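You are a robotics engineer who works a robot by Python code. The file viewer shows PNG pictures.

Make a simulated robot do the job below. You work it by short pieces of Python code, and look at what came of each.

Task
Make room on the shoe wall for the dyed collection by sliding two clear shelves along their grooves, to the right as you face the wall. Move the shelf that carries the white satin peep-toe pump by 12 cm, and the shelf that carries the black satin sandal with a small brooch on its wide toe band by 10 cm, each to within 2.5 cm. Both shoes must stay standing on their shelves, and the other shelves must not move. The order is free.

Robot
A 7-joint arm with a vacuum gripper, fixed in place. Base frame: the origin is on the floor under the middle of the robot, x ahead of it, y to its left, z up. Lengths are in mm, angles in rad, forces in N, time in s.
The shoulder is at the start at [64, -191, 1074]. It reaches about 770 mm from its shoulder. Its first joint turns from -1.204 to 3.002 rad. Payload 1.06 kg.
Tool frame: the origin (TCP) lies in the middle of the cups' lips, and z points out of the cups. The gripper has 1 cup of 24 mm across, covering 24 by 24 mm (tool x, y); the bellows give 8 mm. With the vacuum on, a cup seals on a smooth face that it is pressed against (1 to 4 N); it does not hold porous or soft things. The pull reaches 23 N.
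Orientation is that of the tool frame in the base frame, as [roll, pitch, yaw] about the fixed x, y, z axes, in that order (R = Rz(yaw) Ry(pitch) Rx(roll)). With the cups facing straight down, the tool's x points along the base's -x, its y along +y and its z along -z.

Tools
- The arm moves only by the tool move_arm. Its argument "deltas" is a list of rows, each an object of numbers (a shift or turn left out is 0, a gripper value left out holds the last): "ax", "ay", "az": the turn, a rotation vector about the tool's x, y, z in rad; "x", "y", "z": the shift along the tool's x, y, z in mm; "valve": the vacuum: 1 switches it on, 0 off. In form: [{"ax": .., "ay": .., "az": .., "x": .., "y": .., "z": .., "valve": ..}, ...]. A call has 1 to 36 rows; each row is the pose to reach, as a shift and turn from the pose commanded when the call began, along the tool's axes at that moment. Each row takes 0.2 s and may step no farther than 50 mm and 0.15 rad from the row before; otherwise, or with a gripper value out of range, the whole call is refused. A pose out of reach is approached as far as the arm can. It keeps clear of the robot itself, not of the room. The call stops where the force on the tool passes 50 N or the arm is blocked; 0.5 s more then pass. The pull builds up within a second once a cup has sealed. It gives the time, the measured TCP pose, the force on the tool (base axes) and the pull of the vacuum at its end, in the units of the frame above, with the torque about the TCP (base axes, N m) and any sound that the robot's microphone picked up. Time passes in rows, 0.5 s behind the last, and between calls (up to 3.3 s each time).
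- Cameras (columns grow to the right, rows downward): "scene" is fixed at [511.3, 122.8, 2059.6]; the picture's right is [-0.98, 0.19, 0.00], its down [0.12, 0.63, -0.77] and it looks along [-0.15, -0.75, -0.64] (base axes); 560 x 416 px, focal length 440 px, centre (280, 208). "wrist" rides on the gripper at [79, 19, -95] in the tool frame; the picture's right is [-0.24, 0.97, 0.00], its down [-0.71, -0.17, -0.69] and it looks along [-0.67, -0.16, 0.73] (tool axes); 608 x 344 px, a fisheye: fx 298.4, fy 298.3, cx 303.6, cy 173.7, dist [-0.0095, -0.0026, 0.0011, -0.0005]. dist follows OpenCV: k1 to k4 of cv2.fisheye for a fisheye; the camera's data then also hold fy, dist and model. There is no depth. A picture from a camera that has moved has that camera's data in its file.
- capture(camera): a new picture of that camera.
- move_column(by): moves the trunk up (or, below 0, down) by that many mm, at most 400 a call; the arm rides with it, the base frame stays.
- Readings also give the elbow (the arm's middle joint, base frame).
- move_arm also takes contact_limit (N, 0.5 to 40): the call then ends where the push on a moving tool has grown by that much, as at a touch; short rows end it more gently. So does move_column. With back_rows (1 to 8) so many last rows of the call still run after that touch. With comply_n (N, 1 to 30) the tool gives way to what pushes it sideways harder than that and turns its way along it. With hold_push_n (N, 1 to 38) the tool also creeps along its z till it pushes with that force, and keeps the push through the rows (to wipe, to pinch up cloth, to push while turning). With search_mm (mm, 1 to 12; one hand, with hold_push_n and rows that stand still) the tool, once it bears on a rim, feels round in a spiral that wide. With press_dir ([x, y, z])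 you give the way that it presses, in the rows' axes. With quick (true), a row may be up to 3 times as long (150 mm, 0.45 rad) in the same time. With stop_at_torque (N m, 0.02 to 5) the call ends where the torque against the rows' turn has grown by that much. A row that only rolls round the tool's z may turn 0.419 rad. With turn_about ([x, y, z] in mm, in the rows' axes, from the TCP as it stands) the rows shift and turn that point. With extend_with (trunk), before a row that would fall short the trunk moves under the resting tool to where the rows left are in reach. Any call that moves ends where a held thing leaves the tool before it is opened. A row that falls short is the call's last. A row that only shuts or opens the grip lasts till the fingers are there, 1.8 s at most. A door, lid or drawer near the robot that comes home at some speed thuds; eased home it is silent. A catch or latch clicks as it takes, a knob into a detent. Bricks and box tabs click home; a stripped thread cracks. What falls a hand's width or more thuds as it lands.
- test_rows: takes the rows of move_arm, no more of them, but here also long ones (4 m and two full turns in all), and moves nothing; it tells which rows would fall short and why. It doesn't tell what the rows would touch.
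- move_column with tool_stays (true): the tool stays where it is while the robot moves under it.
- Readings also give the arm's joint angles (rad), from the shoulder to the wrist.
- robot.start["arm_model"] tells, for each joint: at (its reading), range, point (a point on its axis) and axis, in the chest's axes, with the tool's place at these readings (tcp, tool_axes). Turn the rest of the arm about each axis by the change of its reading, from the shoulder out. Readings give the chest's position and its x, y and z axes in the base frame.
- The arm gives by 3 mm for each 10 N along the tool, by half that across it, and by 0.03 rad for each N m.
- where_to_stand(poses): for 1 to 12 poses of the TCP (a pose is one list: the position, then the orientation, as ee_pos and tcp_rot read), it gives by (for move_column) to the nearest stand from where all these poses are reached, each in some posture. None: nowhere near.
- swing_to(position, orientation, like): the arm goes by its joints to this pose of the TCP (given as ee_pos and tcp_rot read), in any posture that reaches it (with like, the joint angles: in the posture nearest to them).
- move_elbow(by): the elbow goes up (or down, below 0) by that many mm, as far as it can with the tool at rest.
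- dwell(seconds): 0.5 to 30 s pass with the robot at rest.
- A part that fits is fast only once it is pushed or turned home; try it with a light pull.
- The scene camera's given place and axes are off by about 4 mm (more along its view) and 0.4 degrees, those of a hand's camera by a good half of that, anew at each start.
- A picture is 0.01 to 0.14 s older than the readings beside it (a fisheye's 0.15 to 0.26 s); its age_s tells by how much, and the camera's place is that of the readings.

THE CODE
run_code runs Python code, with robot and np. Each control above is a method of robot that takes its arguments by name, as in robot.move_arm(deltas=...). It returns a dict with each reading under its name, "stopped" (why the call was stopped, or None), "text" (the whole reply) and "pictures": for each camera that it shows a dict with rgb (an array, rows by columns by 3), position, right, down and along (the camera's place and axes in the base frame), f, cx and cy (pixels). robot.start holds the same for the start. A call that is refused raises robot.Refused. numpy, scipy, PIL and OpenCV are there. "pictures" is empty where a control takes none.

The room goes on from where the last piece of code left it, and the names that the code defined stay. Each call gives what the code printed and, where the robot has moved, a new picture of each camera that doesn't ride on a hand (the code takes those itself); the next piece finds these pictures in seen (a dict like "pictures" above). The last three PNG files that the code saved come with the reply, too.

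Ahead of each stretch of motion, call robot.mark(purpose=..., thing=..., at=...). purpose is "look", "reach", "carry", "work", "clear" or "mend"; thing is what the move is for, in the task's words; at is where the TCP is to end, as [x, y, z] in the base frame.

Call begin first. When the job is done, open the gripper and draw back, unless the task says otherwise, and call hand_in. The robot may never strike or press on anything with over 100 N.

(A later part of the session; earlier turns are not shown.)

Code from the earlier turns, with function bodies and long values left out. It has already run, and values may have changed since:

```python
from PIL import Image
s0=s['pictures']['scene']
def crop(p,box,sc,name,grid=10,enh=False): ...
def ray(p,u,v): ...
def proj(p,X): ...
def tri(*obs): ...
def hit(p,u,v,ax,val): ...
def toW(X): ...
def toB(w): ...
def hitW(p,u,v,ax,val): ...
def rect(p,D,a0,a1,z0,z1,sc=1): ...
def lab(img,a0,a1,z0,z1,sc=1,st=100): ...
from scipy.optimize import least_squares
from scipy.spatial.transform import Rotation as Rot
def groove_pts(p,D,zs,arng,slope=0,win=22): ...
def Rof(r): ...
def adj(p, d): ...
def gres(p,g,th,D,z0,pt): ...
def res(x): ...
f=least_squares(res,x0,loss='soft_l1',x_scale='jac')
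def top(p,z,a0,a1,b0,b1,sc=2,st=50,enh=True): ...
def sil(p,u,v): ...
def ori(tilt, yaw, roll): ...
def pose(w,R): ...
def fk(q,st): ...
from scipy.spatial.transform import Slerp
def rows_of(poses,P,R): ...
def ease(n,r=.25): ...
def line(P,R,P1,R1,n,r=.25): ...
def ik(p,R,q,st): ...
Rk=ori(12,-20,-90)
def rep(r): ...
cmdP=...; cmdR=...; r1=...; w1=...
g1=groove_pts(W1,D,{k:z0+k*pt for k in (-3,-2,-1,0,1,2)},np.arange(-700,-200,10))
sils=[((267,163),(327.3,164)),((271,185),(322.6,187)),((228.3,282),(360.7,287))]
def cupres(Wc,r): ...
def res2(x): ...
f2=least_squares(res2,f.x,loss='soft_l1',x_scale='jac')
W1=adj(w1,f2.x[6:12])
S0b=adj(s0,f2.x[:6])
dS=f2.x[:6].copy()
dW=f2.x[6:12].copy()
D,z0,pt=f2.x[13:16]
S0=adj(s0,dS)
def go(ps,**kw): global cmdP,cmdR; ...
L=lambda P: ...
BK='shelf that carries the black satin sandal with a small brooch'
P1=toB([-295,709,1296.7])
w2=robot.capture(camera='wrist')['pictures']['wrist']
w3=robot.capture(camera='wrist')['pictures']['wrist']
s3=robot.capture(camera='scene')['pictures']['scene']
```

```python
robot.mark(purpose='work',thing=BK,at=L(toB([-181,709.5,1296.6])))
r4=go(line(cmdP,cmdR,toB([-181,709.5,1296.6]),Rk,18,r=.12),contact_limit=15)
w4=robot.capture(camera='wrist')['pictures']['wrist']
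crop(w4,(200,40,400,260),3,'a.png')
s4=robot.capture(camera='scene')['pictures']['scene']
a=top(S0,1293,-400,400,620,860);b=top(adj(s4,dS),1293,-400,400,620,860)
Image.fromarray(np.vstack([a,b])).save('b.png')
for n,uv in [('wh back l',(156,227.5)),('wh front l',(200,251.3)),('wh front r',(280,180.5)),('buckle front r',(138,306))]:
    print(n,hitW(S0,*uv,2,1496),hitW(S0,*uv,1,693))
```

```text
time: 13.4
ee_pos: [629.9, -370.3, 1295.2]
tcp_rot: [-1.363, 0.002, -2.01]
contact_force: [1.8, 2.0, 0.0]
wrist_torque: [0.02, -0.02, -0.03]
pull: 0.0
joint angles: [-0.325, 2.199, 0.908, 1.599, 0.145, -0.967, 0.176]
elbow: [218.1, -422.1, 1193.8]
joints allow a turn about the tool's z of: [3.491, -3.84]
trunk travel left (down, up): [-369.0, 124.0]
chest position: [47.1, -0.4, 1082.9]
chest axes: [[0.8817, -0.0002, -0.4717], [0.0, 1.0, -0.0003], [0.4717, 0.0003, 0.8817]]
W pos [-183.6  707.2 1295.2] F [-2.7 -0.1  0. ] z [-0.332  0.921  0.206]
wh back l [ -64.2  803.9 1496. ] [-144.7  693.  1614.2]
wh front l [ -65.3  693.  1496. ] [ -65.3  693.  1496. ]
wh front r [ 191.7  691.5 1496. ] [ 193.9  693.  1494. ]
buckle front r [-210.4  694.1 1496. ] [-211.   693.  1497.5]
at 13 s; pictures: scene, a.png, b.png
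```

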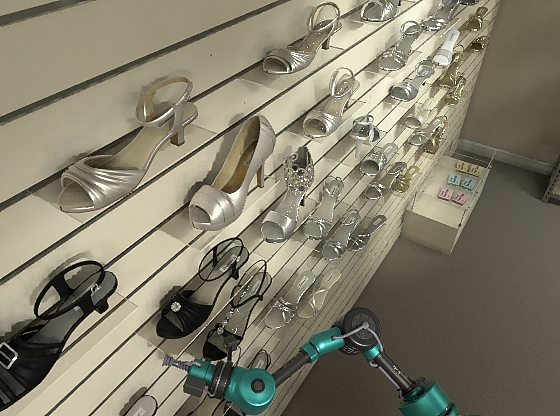

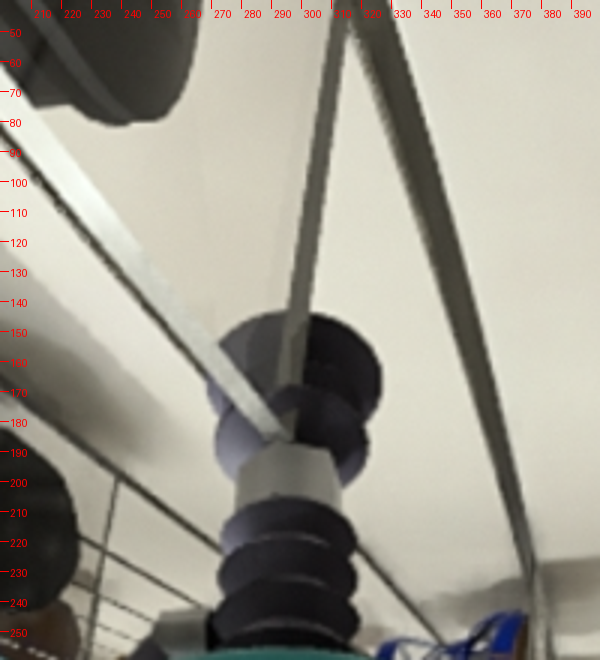

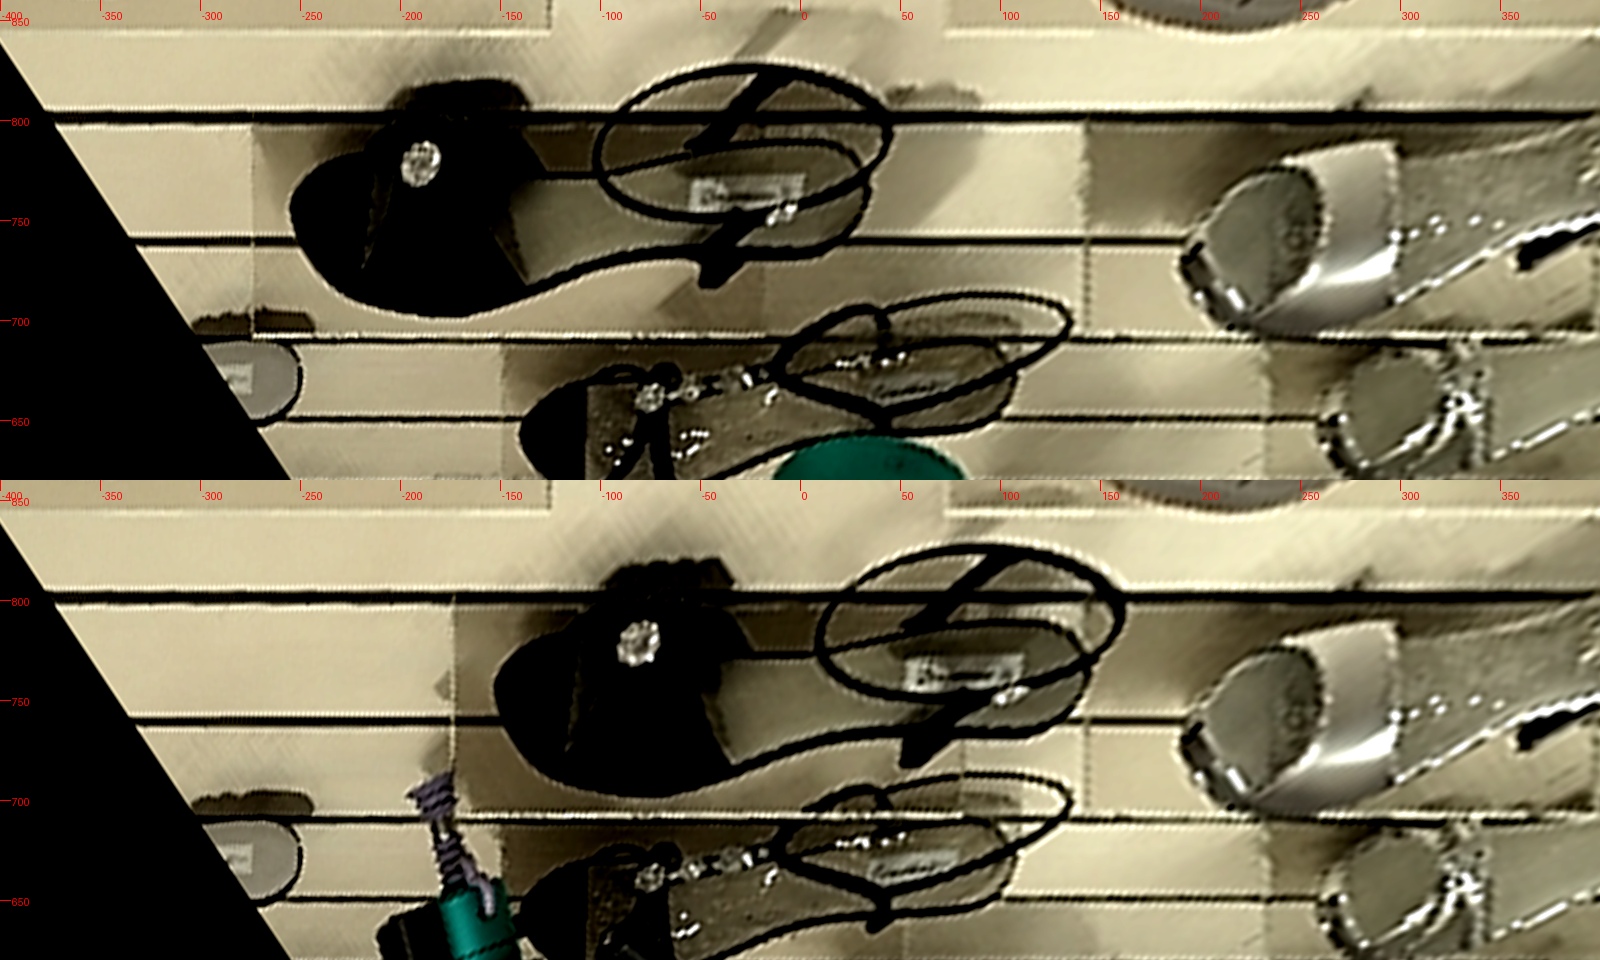

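```python
from math import comb
def bez(pts,R,R1,n,r=.25):
    pts=np.array(pts);m=len(pts)-1;sl=Slerp([0,1],Rot.from_matrix([R,R1]))
    return [(sum(comb(m,i)*t**i*(1-t)**(m-i)*pts[i] for i in range(m+1)),sl(t).as_matrix()) for t in ease(n,r)]
Pc=toB([-190,664,1299])
robot.mark(purpose='clear',thing=BK,at=L(Pc))
r5=go([(toB(w),Rk) for w in [(-188,707,1296.6),(-193,697,1296.6),(-193,678,1297.5)]]+[(Pc,Rk)])
WH='shelf that carries the white satin peep-toe pump'
Rw=ori(18,-3,-90)
Pw=toB([-90,672,1497.5])
if not r5['stopped']:
    robot.mark(purpose='reach',thing=WH,at=L(Pw))
    r6=go(bez([cmdP,toB([-170,645,1360]),toB([-95,640,1480]),Pw],cmdR,Rw,11))
    w6=robot.capture(camera='wrist')['pictures']['wrist'];W6=adj(w6,dW)
    crop(w6,(0,0,608,344),2,'a.png',grid=50)
    uv=proj(W6,toB([-65.3,693,1495.4]));print(uv)
    u,v=int(uv[0]),max(45,int(uv[1]))
    crop(w6,(u-45,v-45,u+45,v+45),10,'b.png',grid=5)
```

```text
time: 14.7
ee_pos: [603.0, -334.2, 1298.1]
tcp_rot: [-1.363, 0.004, -2.01]
contact_force: [-0.1, 0.6, 0.3]
wrist_torque: [0.02, 0.01, 0.02]
pull: 0.0
joint angles: [-0.271, 2.203, 0.908, 1.763, 0.185, -1.121, 0.161]
elbow: [210.9, -420.5, 1202.4]
joints allow a turn about the tool's z of: [3.491, -3.665]
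trunk travel left (down, up): [-369.0, 124.0]
chest position: [47.0, -0.8, 1082.9]
chest axes: [[0.8818, 0.0, -0.4716], [0.0, 1.0, 0.0], [0.4716, 0.0, 0.8818]]
W pos [-190.1  662.7 1298.1] F [-0.4 -0.5  0.3] z [-0.331  0.921  0.206]
time: 17.2
ee_pos: [539.5, -411.7, 1496.2]
tcp_rot: [-1.252, 0.0, -2.302]
contact_force: [0.1, 0.4, -0.9]
wrist_torque: [0.02, -0.01, 0.01]
pull: 0.1
joint angles: [-0.014, 2.382, 0.934, 1.316, 0.464, -1.089, -0.244]
elbow: [190.1, -381.6, 1269.1]
joints allow a turn about the tool's z of: [3.84, -2.967]
trunk travel left (down, up): [-369.0, 124.0]
chest position: [47.0, -0.9, 1083.1]
chest axes: [[0.8819, 0.0001, -0.4714], [0.0, 1.0, 0.0001], [0.4714, -0.0001, 0.8819]]
W pos [ -90.4  672.6 1496.2] F [-0.4 -0.2 -0.9] z [-0.051  0.948  0.313]
[299.8249  82.5553]
at 17 s; pictures: scene, a.png, b.png
```

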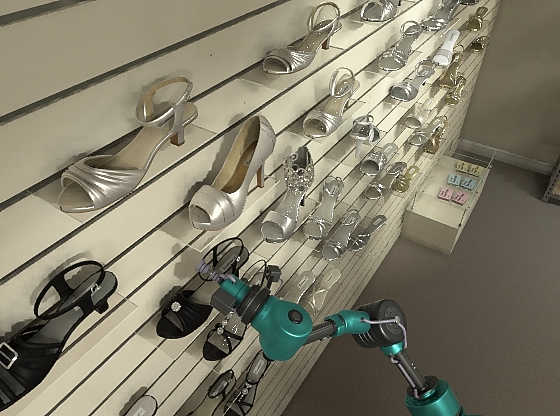

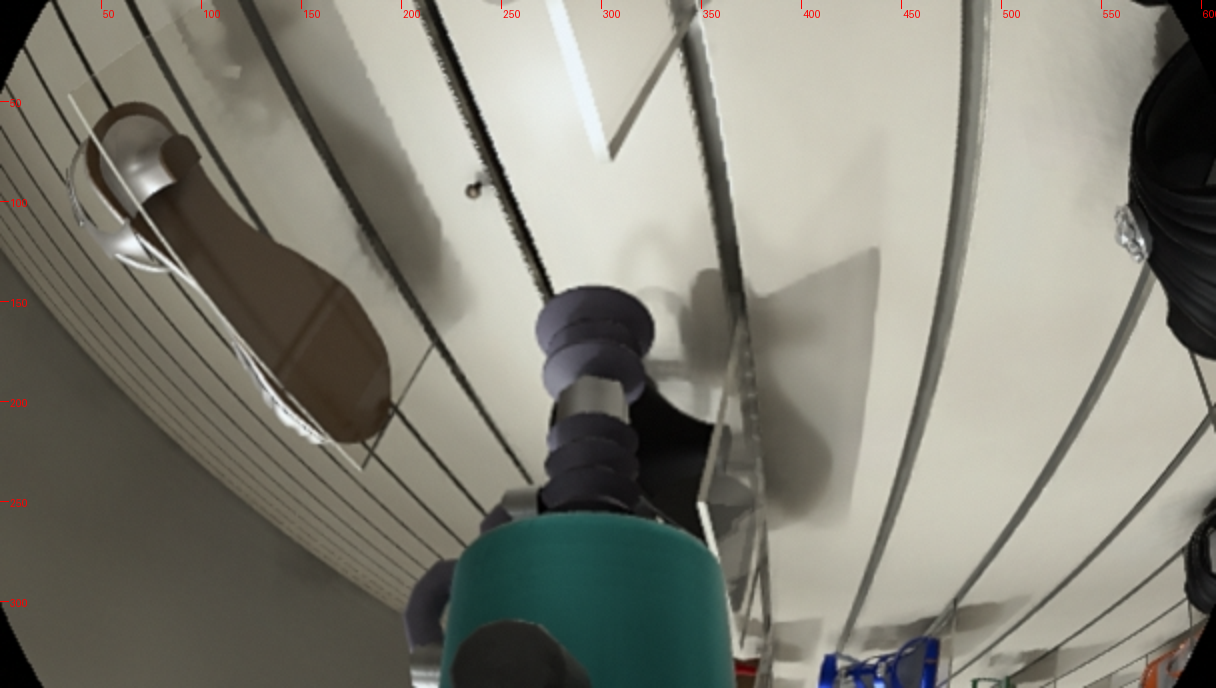

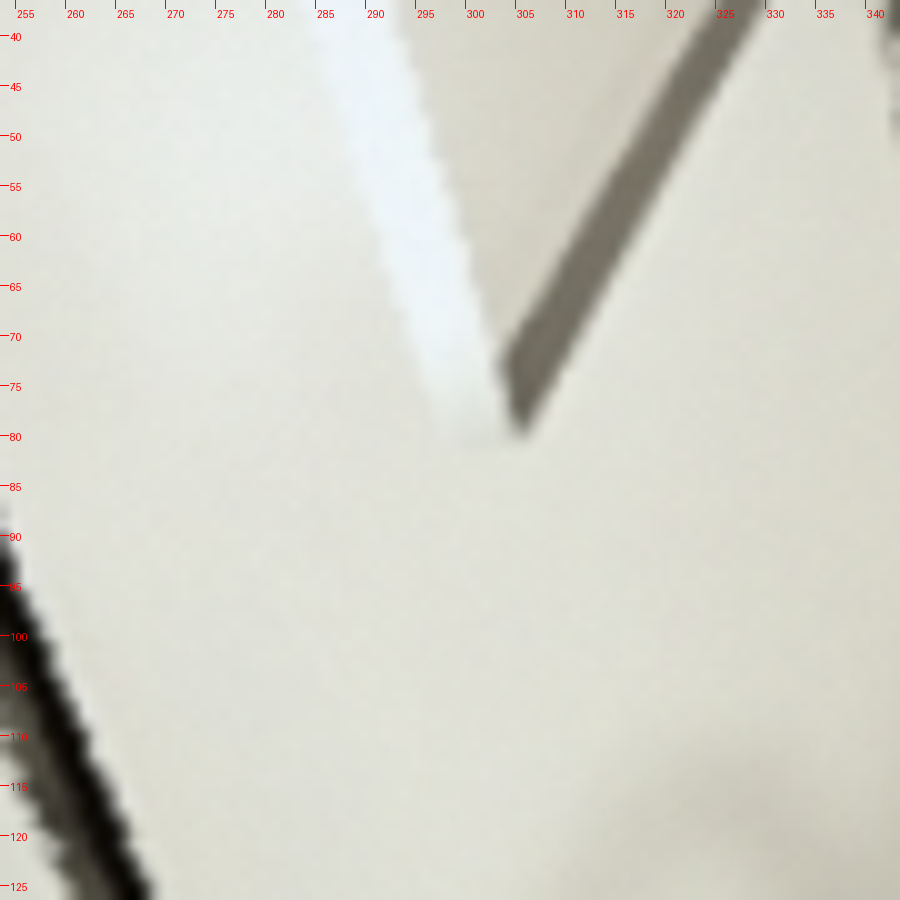

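```python
print(hitW(W6,301.5,80.5,1,693))
P1=toB([-87,720,1498.3]);P2=toB([45.5,720,1498.5])
robot.mark(purpose='reach',thing=WH,at=L(P1))
r7=go(line(cmdP,cmdR,P1,Rw,6),contact_limit=5)
if not r7['stopped']:
    robot.mark(purpose='work',thing=WH,at=L(P2))
    r8=go(line(cmdP,cmdR,P2,Rw,34,r=.15),contact_limit=15)
w8=robot.capture(camera='wrist')['pictures']['wrist']
crop(w8,(200,40,400,260),3,'a.png')
s8=robot.capture(camera='scene')['pictures']['scene']
a=top(S0,1496,-300,550,640,900);b=top(adj(s8,dS),1496,-300,550,640,900)
Image.fromarray(np.vstack([a,b])).save('b.png')
```

```text
[ -64.4  693.  1494.4]
time: 19.7
ee_pos: [570.4, -446.5, 1496.5]
tcp_rot: [-1.252, 0.0, -2.302]
contact_force: [0.3, 0.0, 0.4]
wrist_torque: [-0.05, -0.03, 0.02]
pull: 0.1
joint angles: [-0.098, 2.433, 0.909, 1.086, 0.473, -0.915, -0.241]
elbow: [212.7, -369.6, 1269.5]
joints allow a turn about the tool's z of: [3.84, -2.967]
trunk travel left (down, up): [-369.0, 124.0]
chest position: [46.9, -0.8, 1083.1]
chest axes: [[0.882, 0.0, -0.4713], [0.0, 1.0, 0.0], [0.4713, 0.0, 0.882]]
W pos [ -87.6  719.1 1496.5] F [-0.2  0.2  0.4] z [-0.051  0.948  0.313]
time: 26.7
ee_pos: [477.7, -540.5, 1498.1]
tcp_rot: [-1.252, -0.002, -2.302]
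contact_force: [2.1, 2.0, 0.7]
wrist_torque: [-0.02, -0.01, -0.01]
pull: 0.1
joint angles: [0.119, 2.131, 0.909, 1.286, 0.48, -0.862, -0.456]
elbow: [144.7, -435.5, 1235.7]
joints allow a turn about the tool's z of: [4.189, -3.316]
trunk travel left (down, up): [-369.0, 124.0]
chest position: [47.4, -0.5, 1082.3]
chest axes: [[0.8812, -0.0001, -0.4727], [0.0, 1.0, -0.0003], [0.4727, 0.0003, 0.8812]]
W pos [  44.4  720.  1498.1] F [-2.9  0.1  0.7] z [-0.052  0.948  0.313]
at 27 s; pictures: scene, a.png, b.png
```

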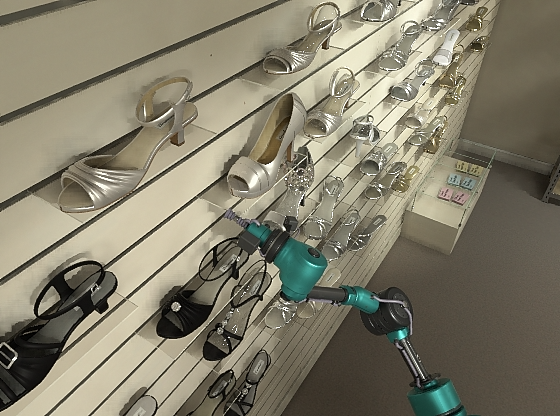

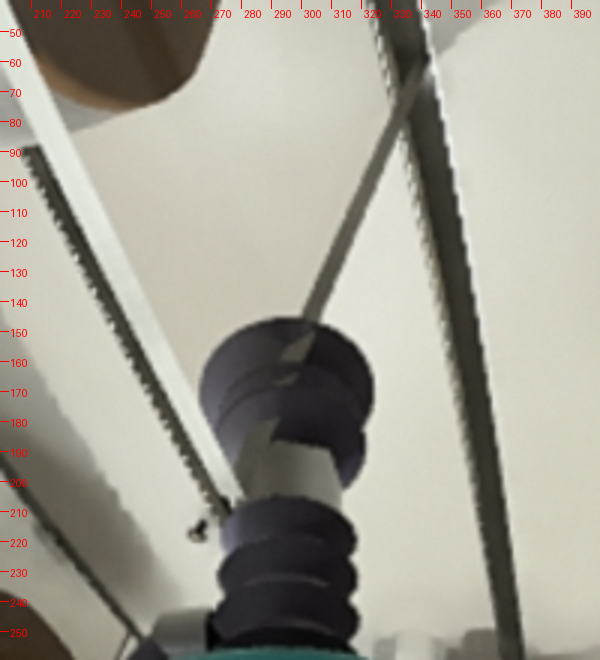

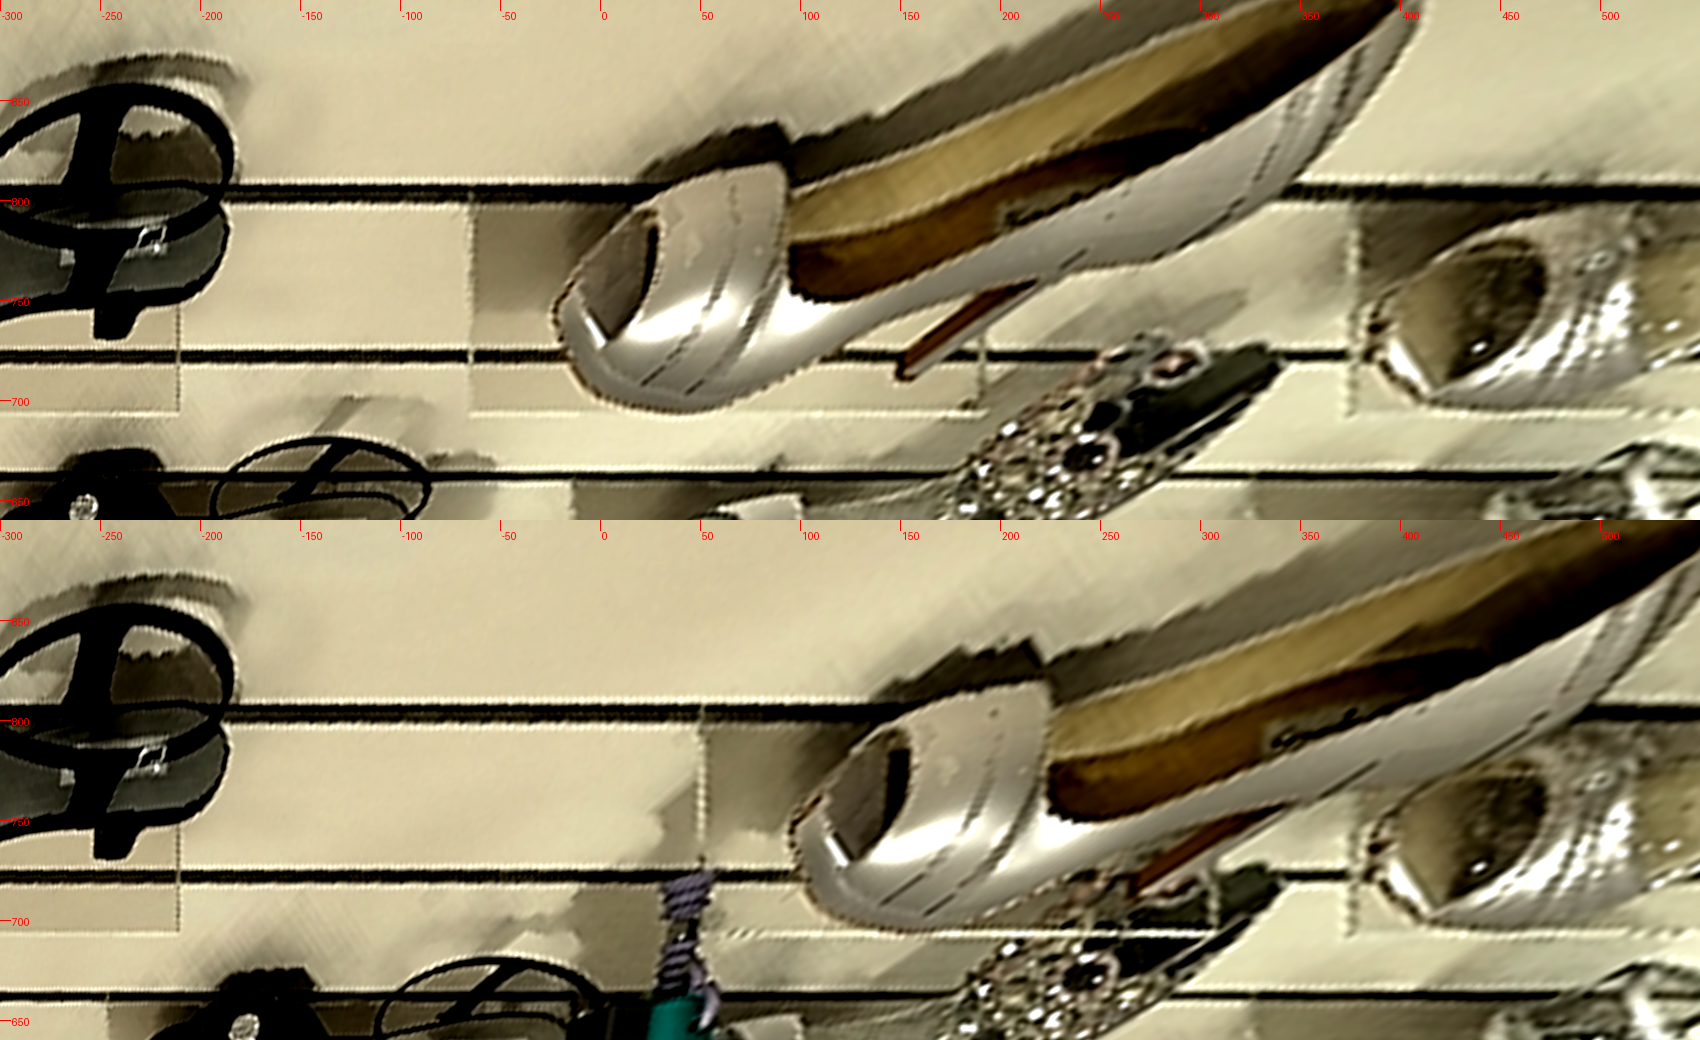

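```python
Pe=toB([32,590,1460])
robot.mark(purpose='clear',thing=WH,at=L(Pe))
r9=go([(toB(w),Rw) for w in [(38,719,1498.5),(31,711,1497),(30,690,1491),(31,655,1480),(32,620,1469),(32,598,1462)]]+[(Pe,Rw)])
s9=robot.capture(camera='scene')['pictures']['scene'];S9=adj(s9,dS)
Image.fromarray(np.vstack([top(S0,1496,-350,500,670,830),top(S9,1496,-350,500,670,830),top(S0,1293,-350,500,670,830),top(S9,1293,-350,500,670,830)])).save('a.png')
d=np.abs(s9['rgb'].astype(int)-s0['rgb']).max(2)
Image.fromarray(np.hstack([s9['rgb'],np.repeat(np.clip(d*3,0,255).astype(np.uint8)[...,None],3,2)])).resize((1904,707),Image.LANCZOS).save('b.png')
```

```text
time: 28.6
ee_pos: [394.6, -440.7, 1458.0]
tcp_rot: [-1.252, 0.0, -2.302]
contact_force: [-0.4, -0.4, 0.2]
wrist_torque: [0.01, 0.02, -0.03]
pull: 0.0
joint angles: [0.298, 1.958, 0.955, 1.915, 0.443, -1.347, -0.445]
elbow: [106.1, -462.4, 1206.1]
joints allow a turn about the tool's z of: [3.665, -3.142]
trunk travel left (down, up): [-369.0, 124.0]
chest position: [47.1, -0.8, 1082.6]
chest axes: [[0.8816, 0.0, -0.4721], [0.0, 1.0, 0.0], [0.4721, 0.0, 0.8816]]
W pos [  32.6  590.6 1458. ] F [0.6 0.  0.2] z [-0.051  0.948  0.313]
at 29 s; pictures: scene, a.png, b.png
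```

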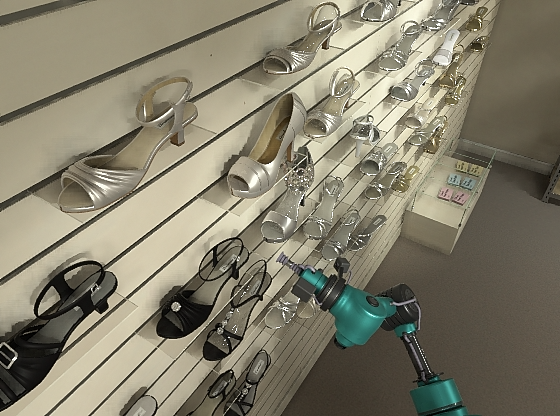

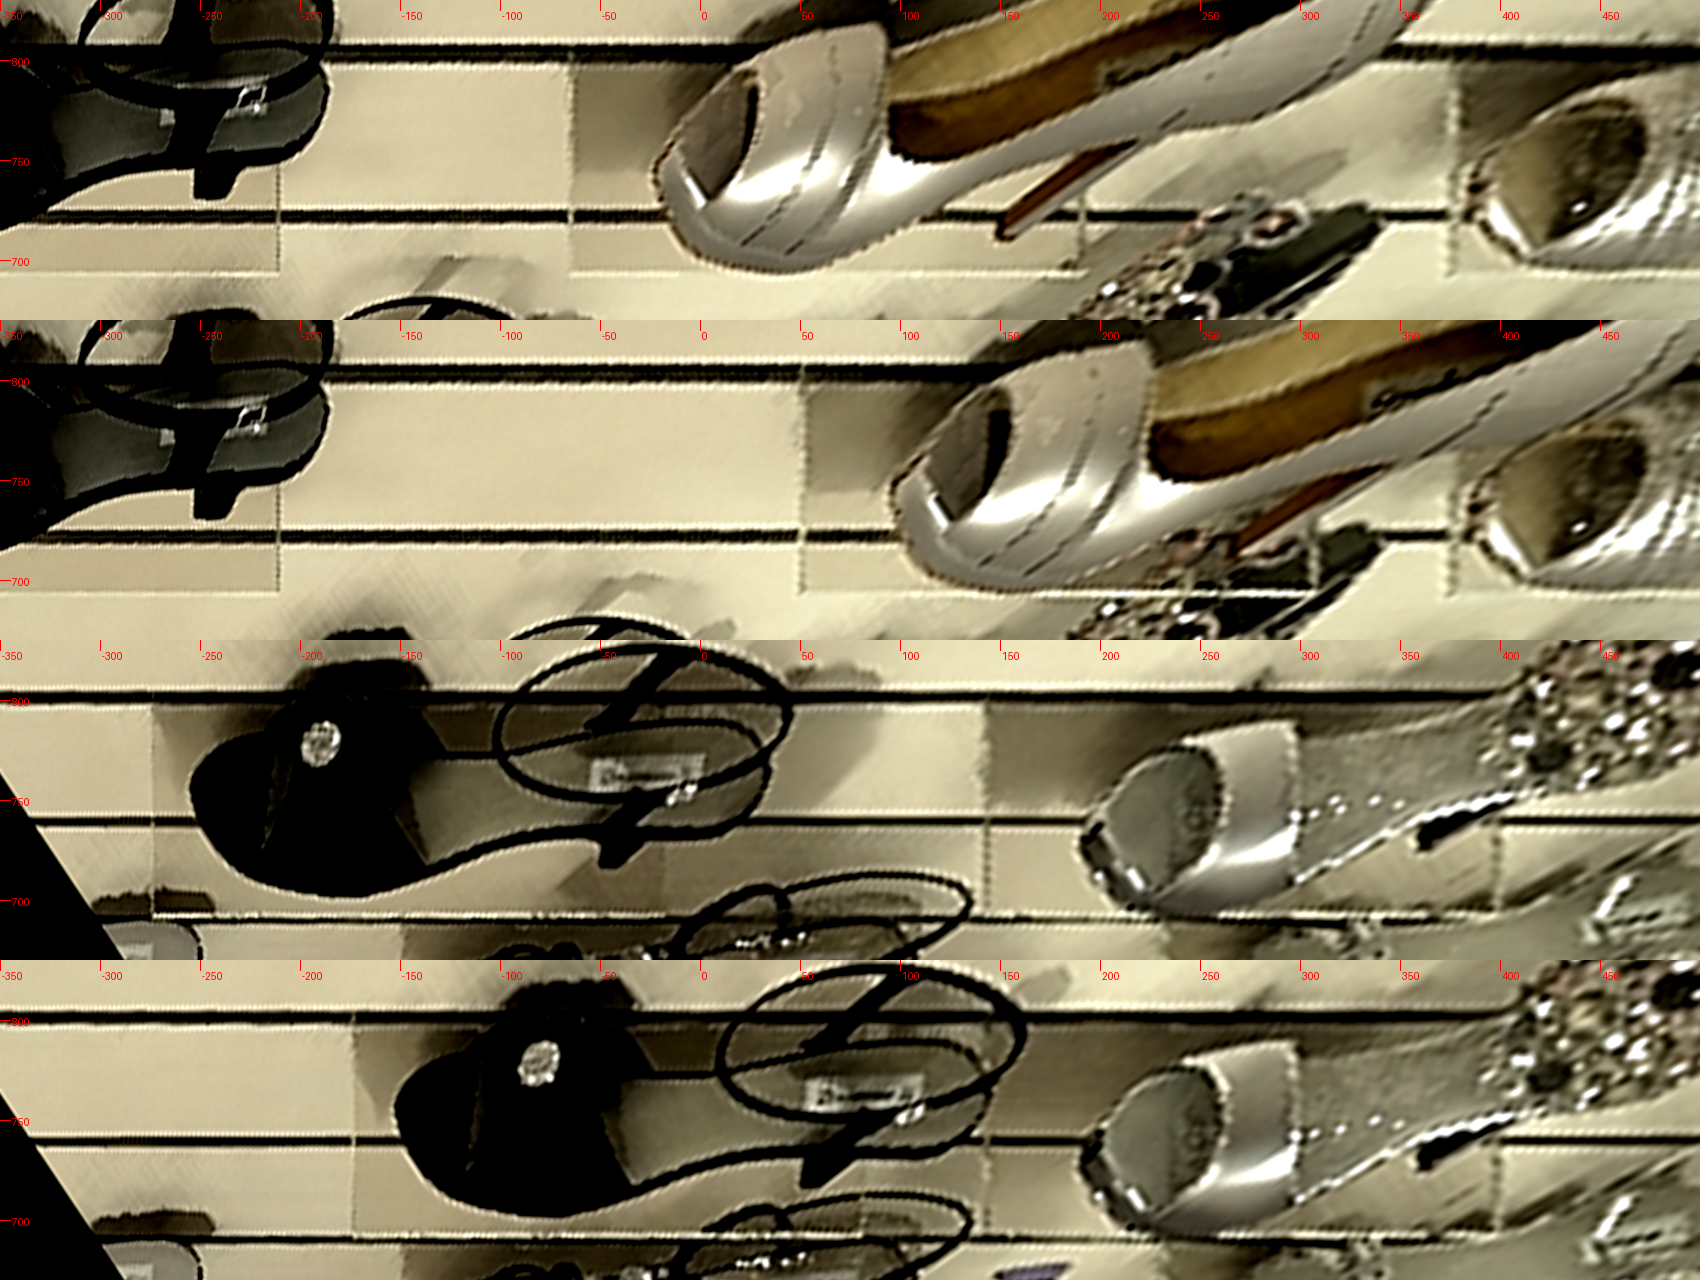

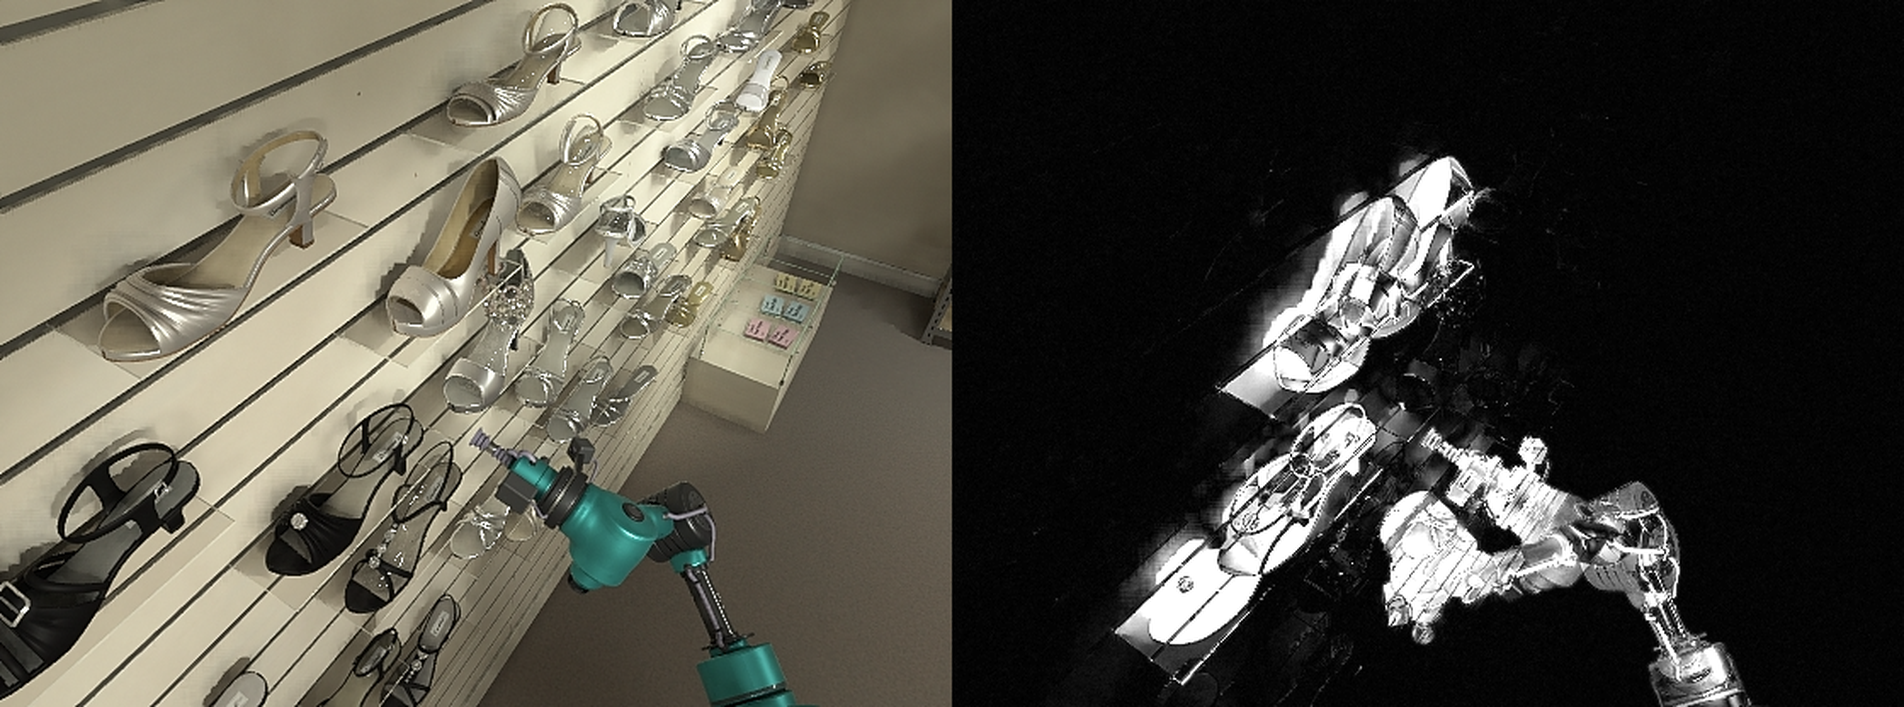

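Request:
hand_in()

```text
Handed in.
```

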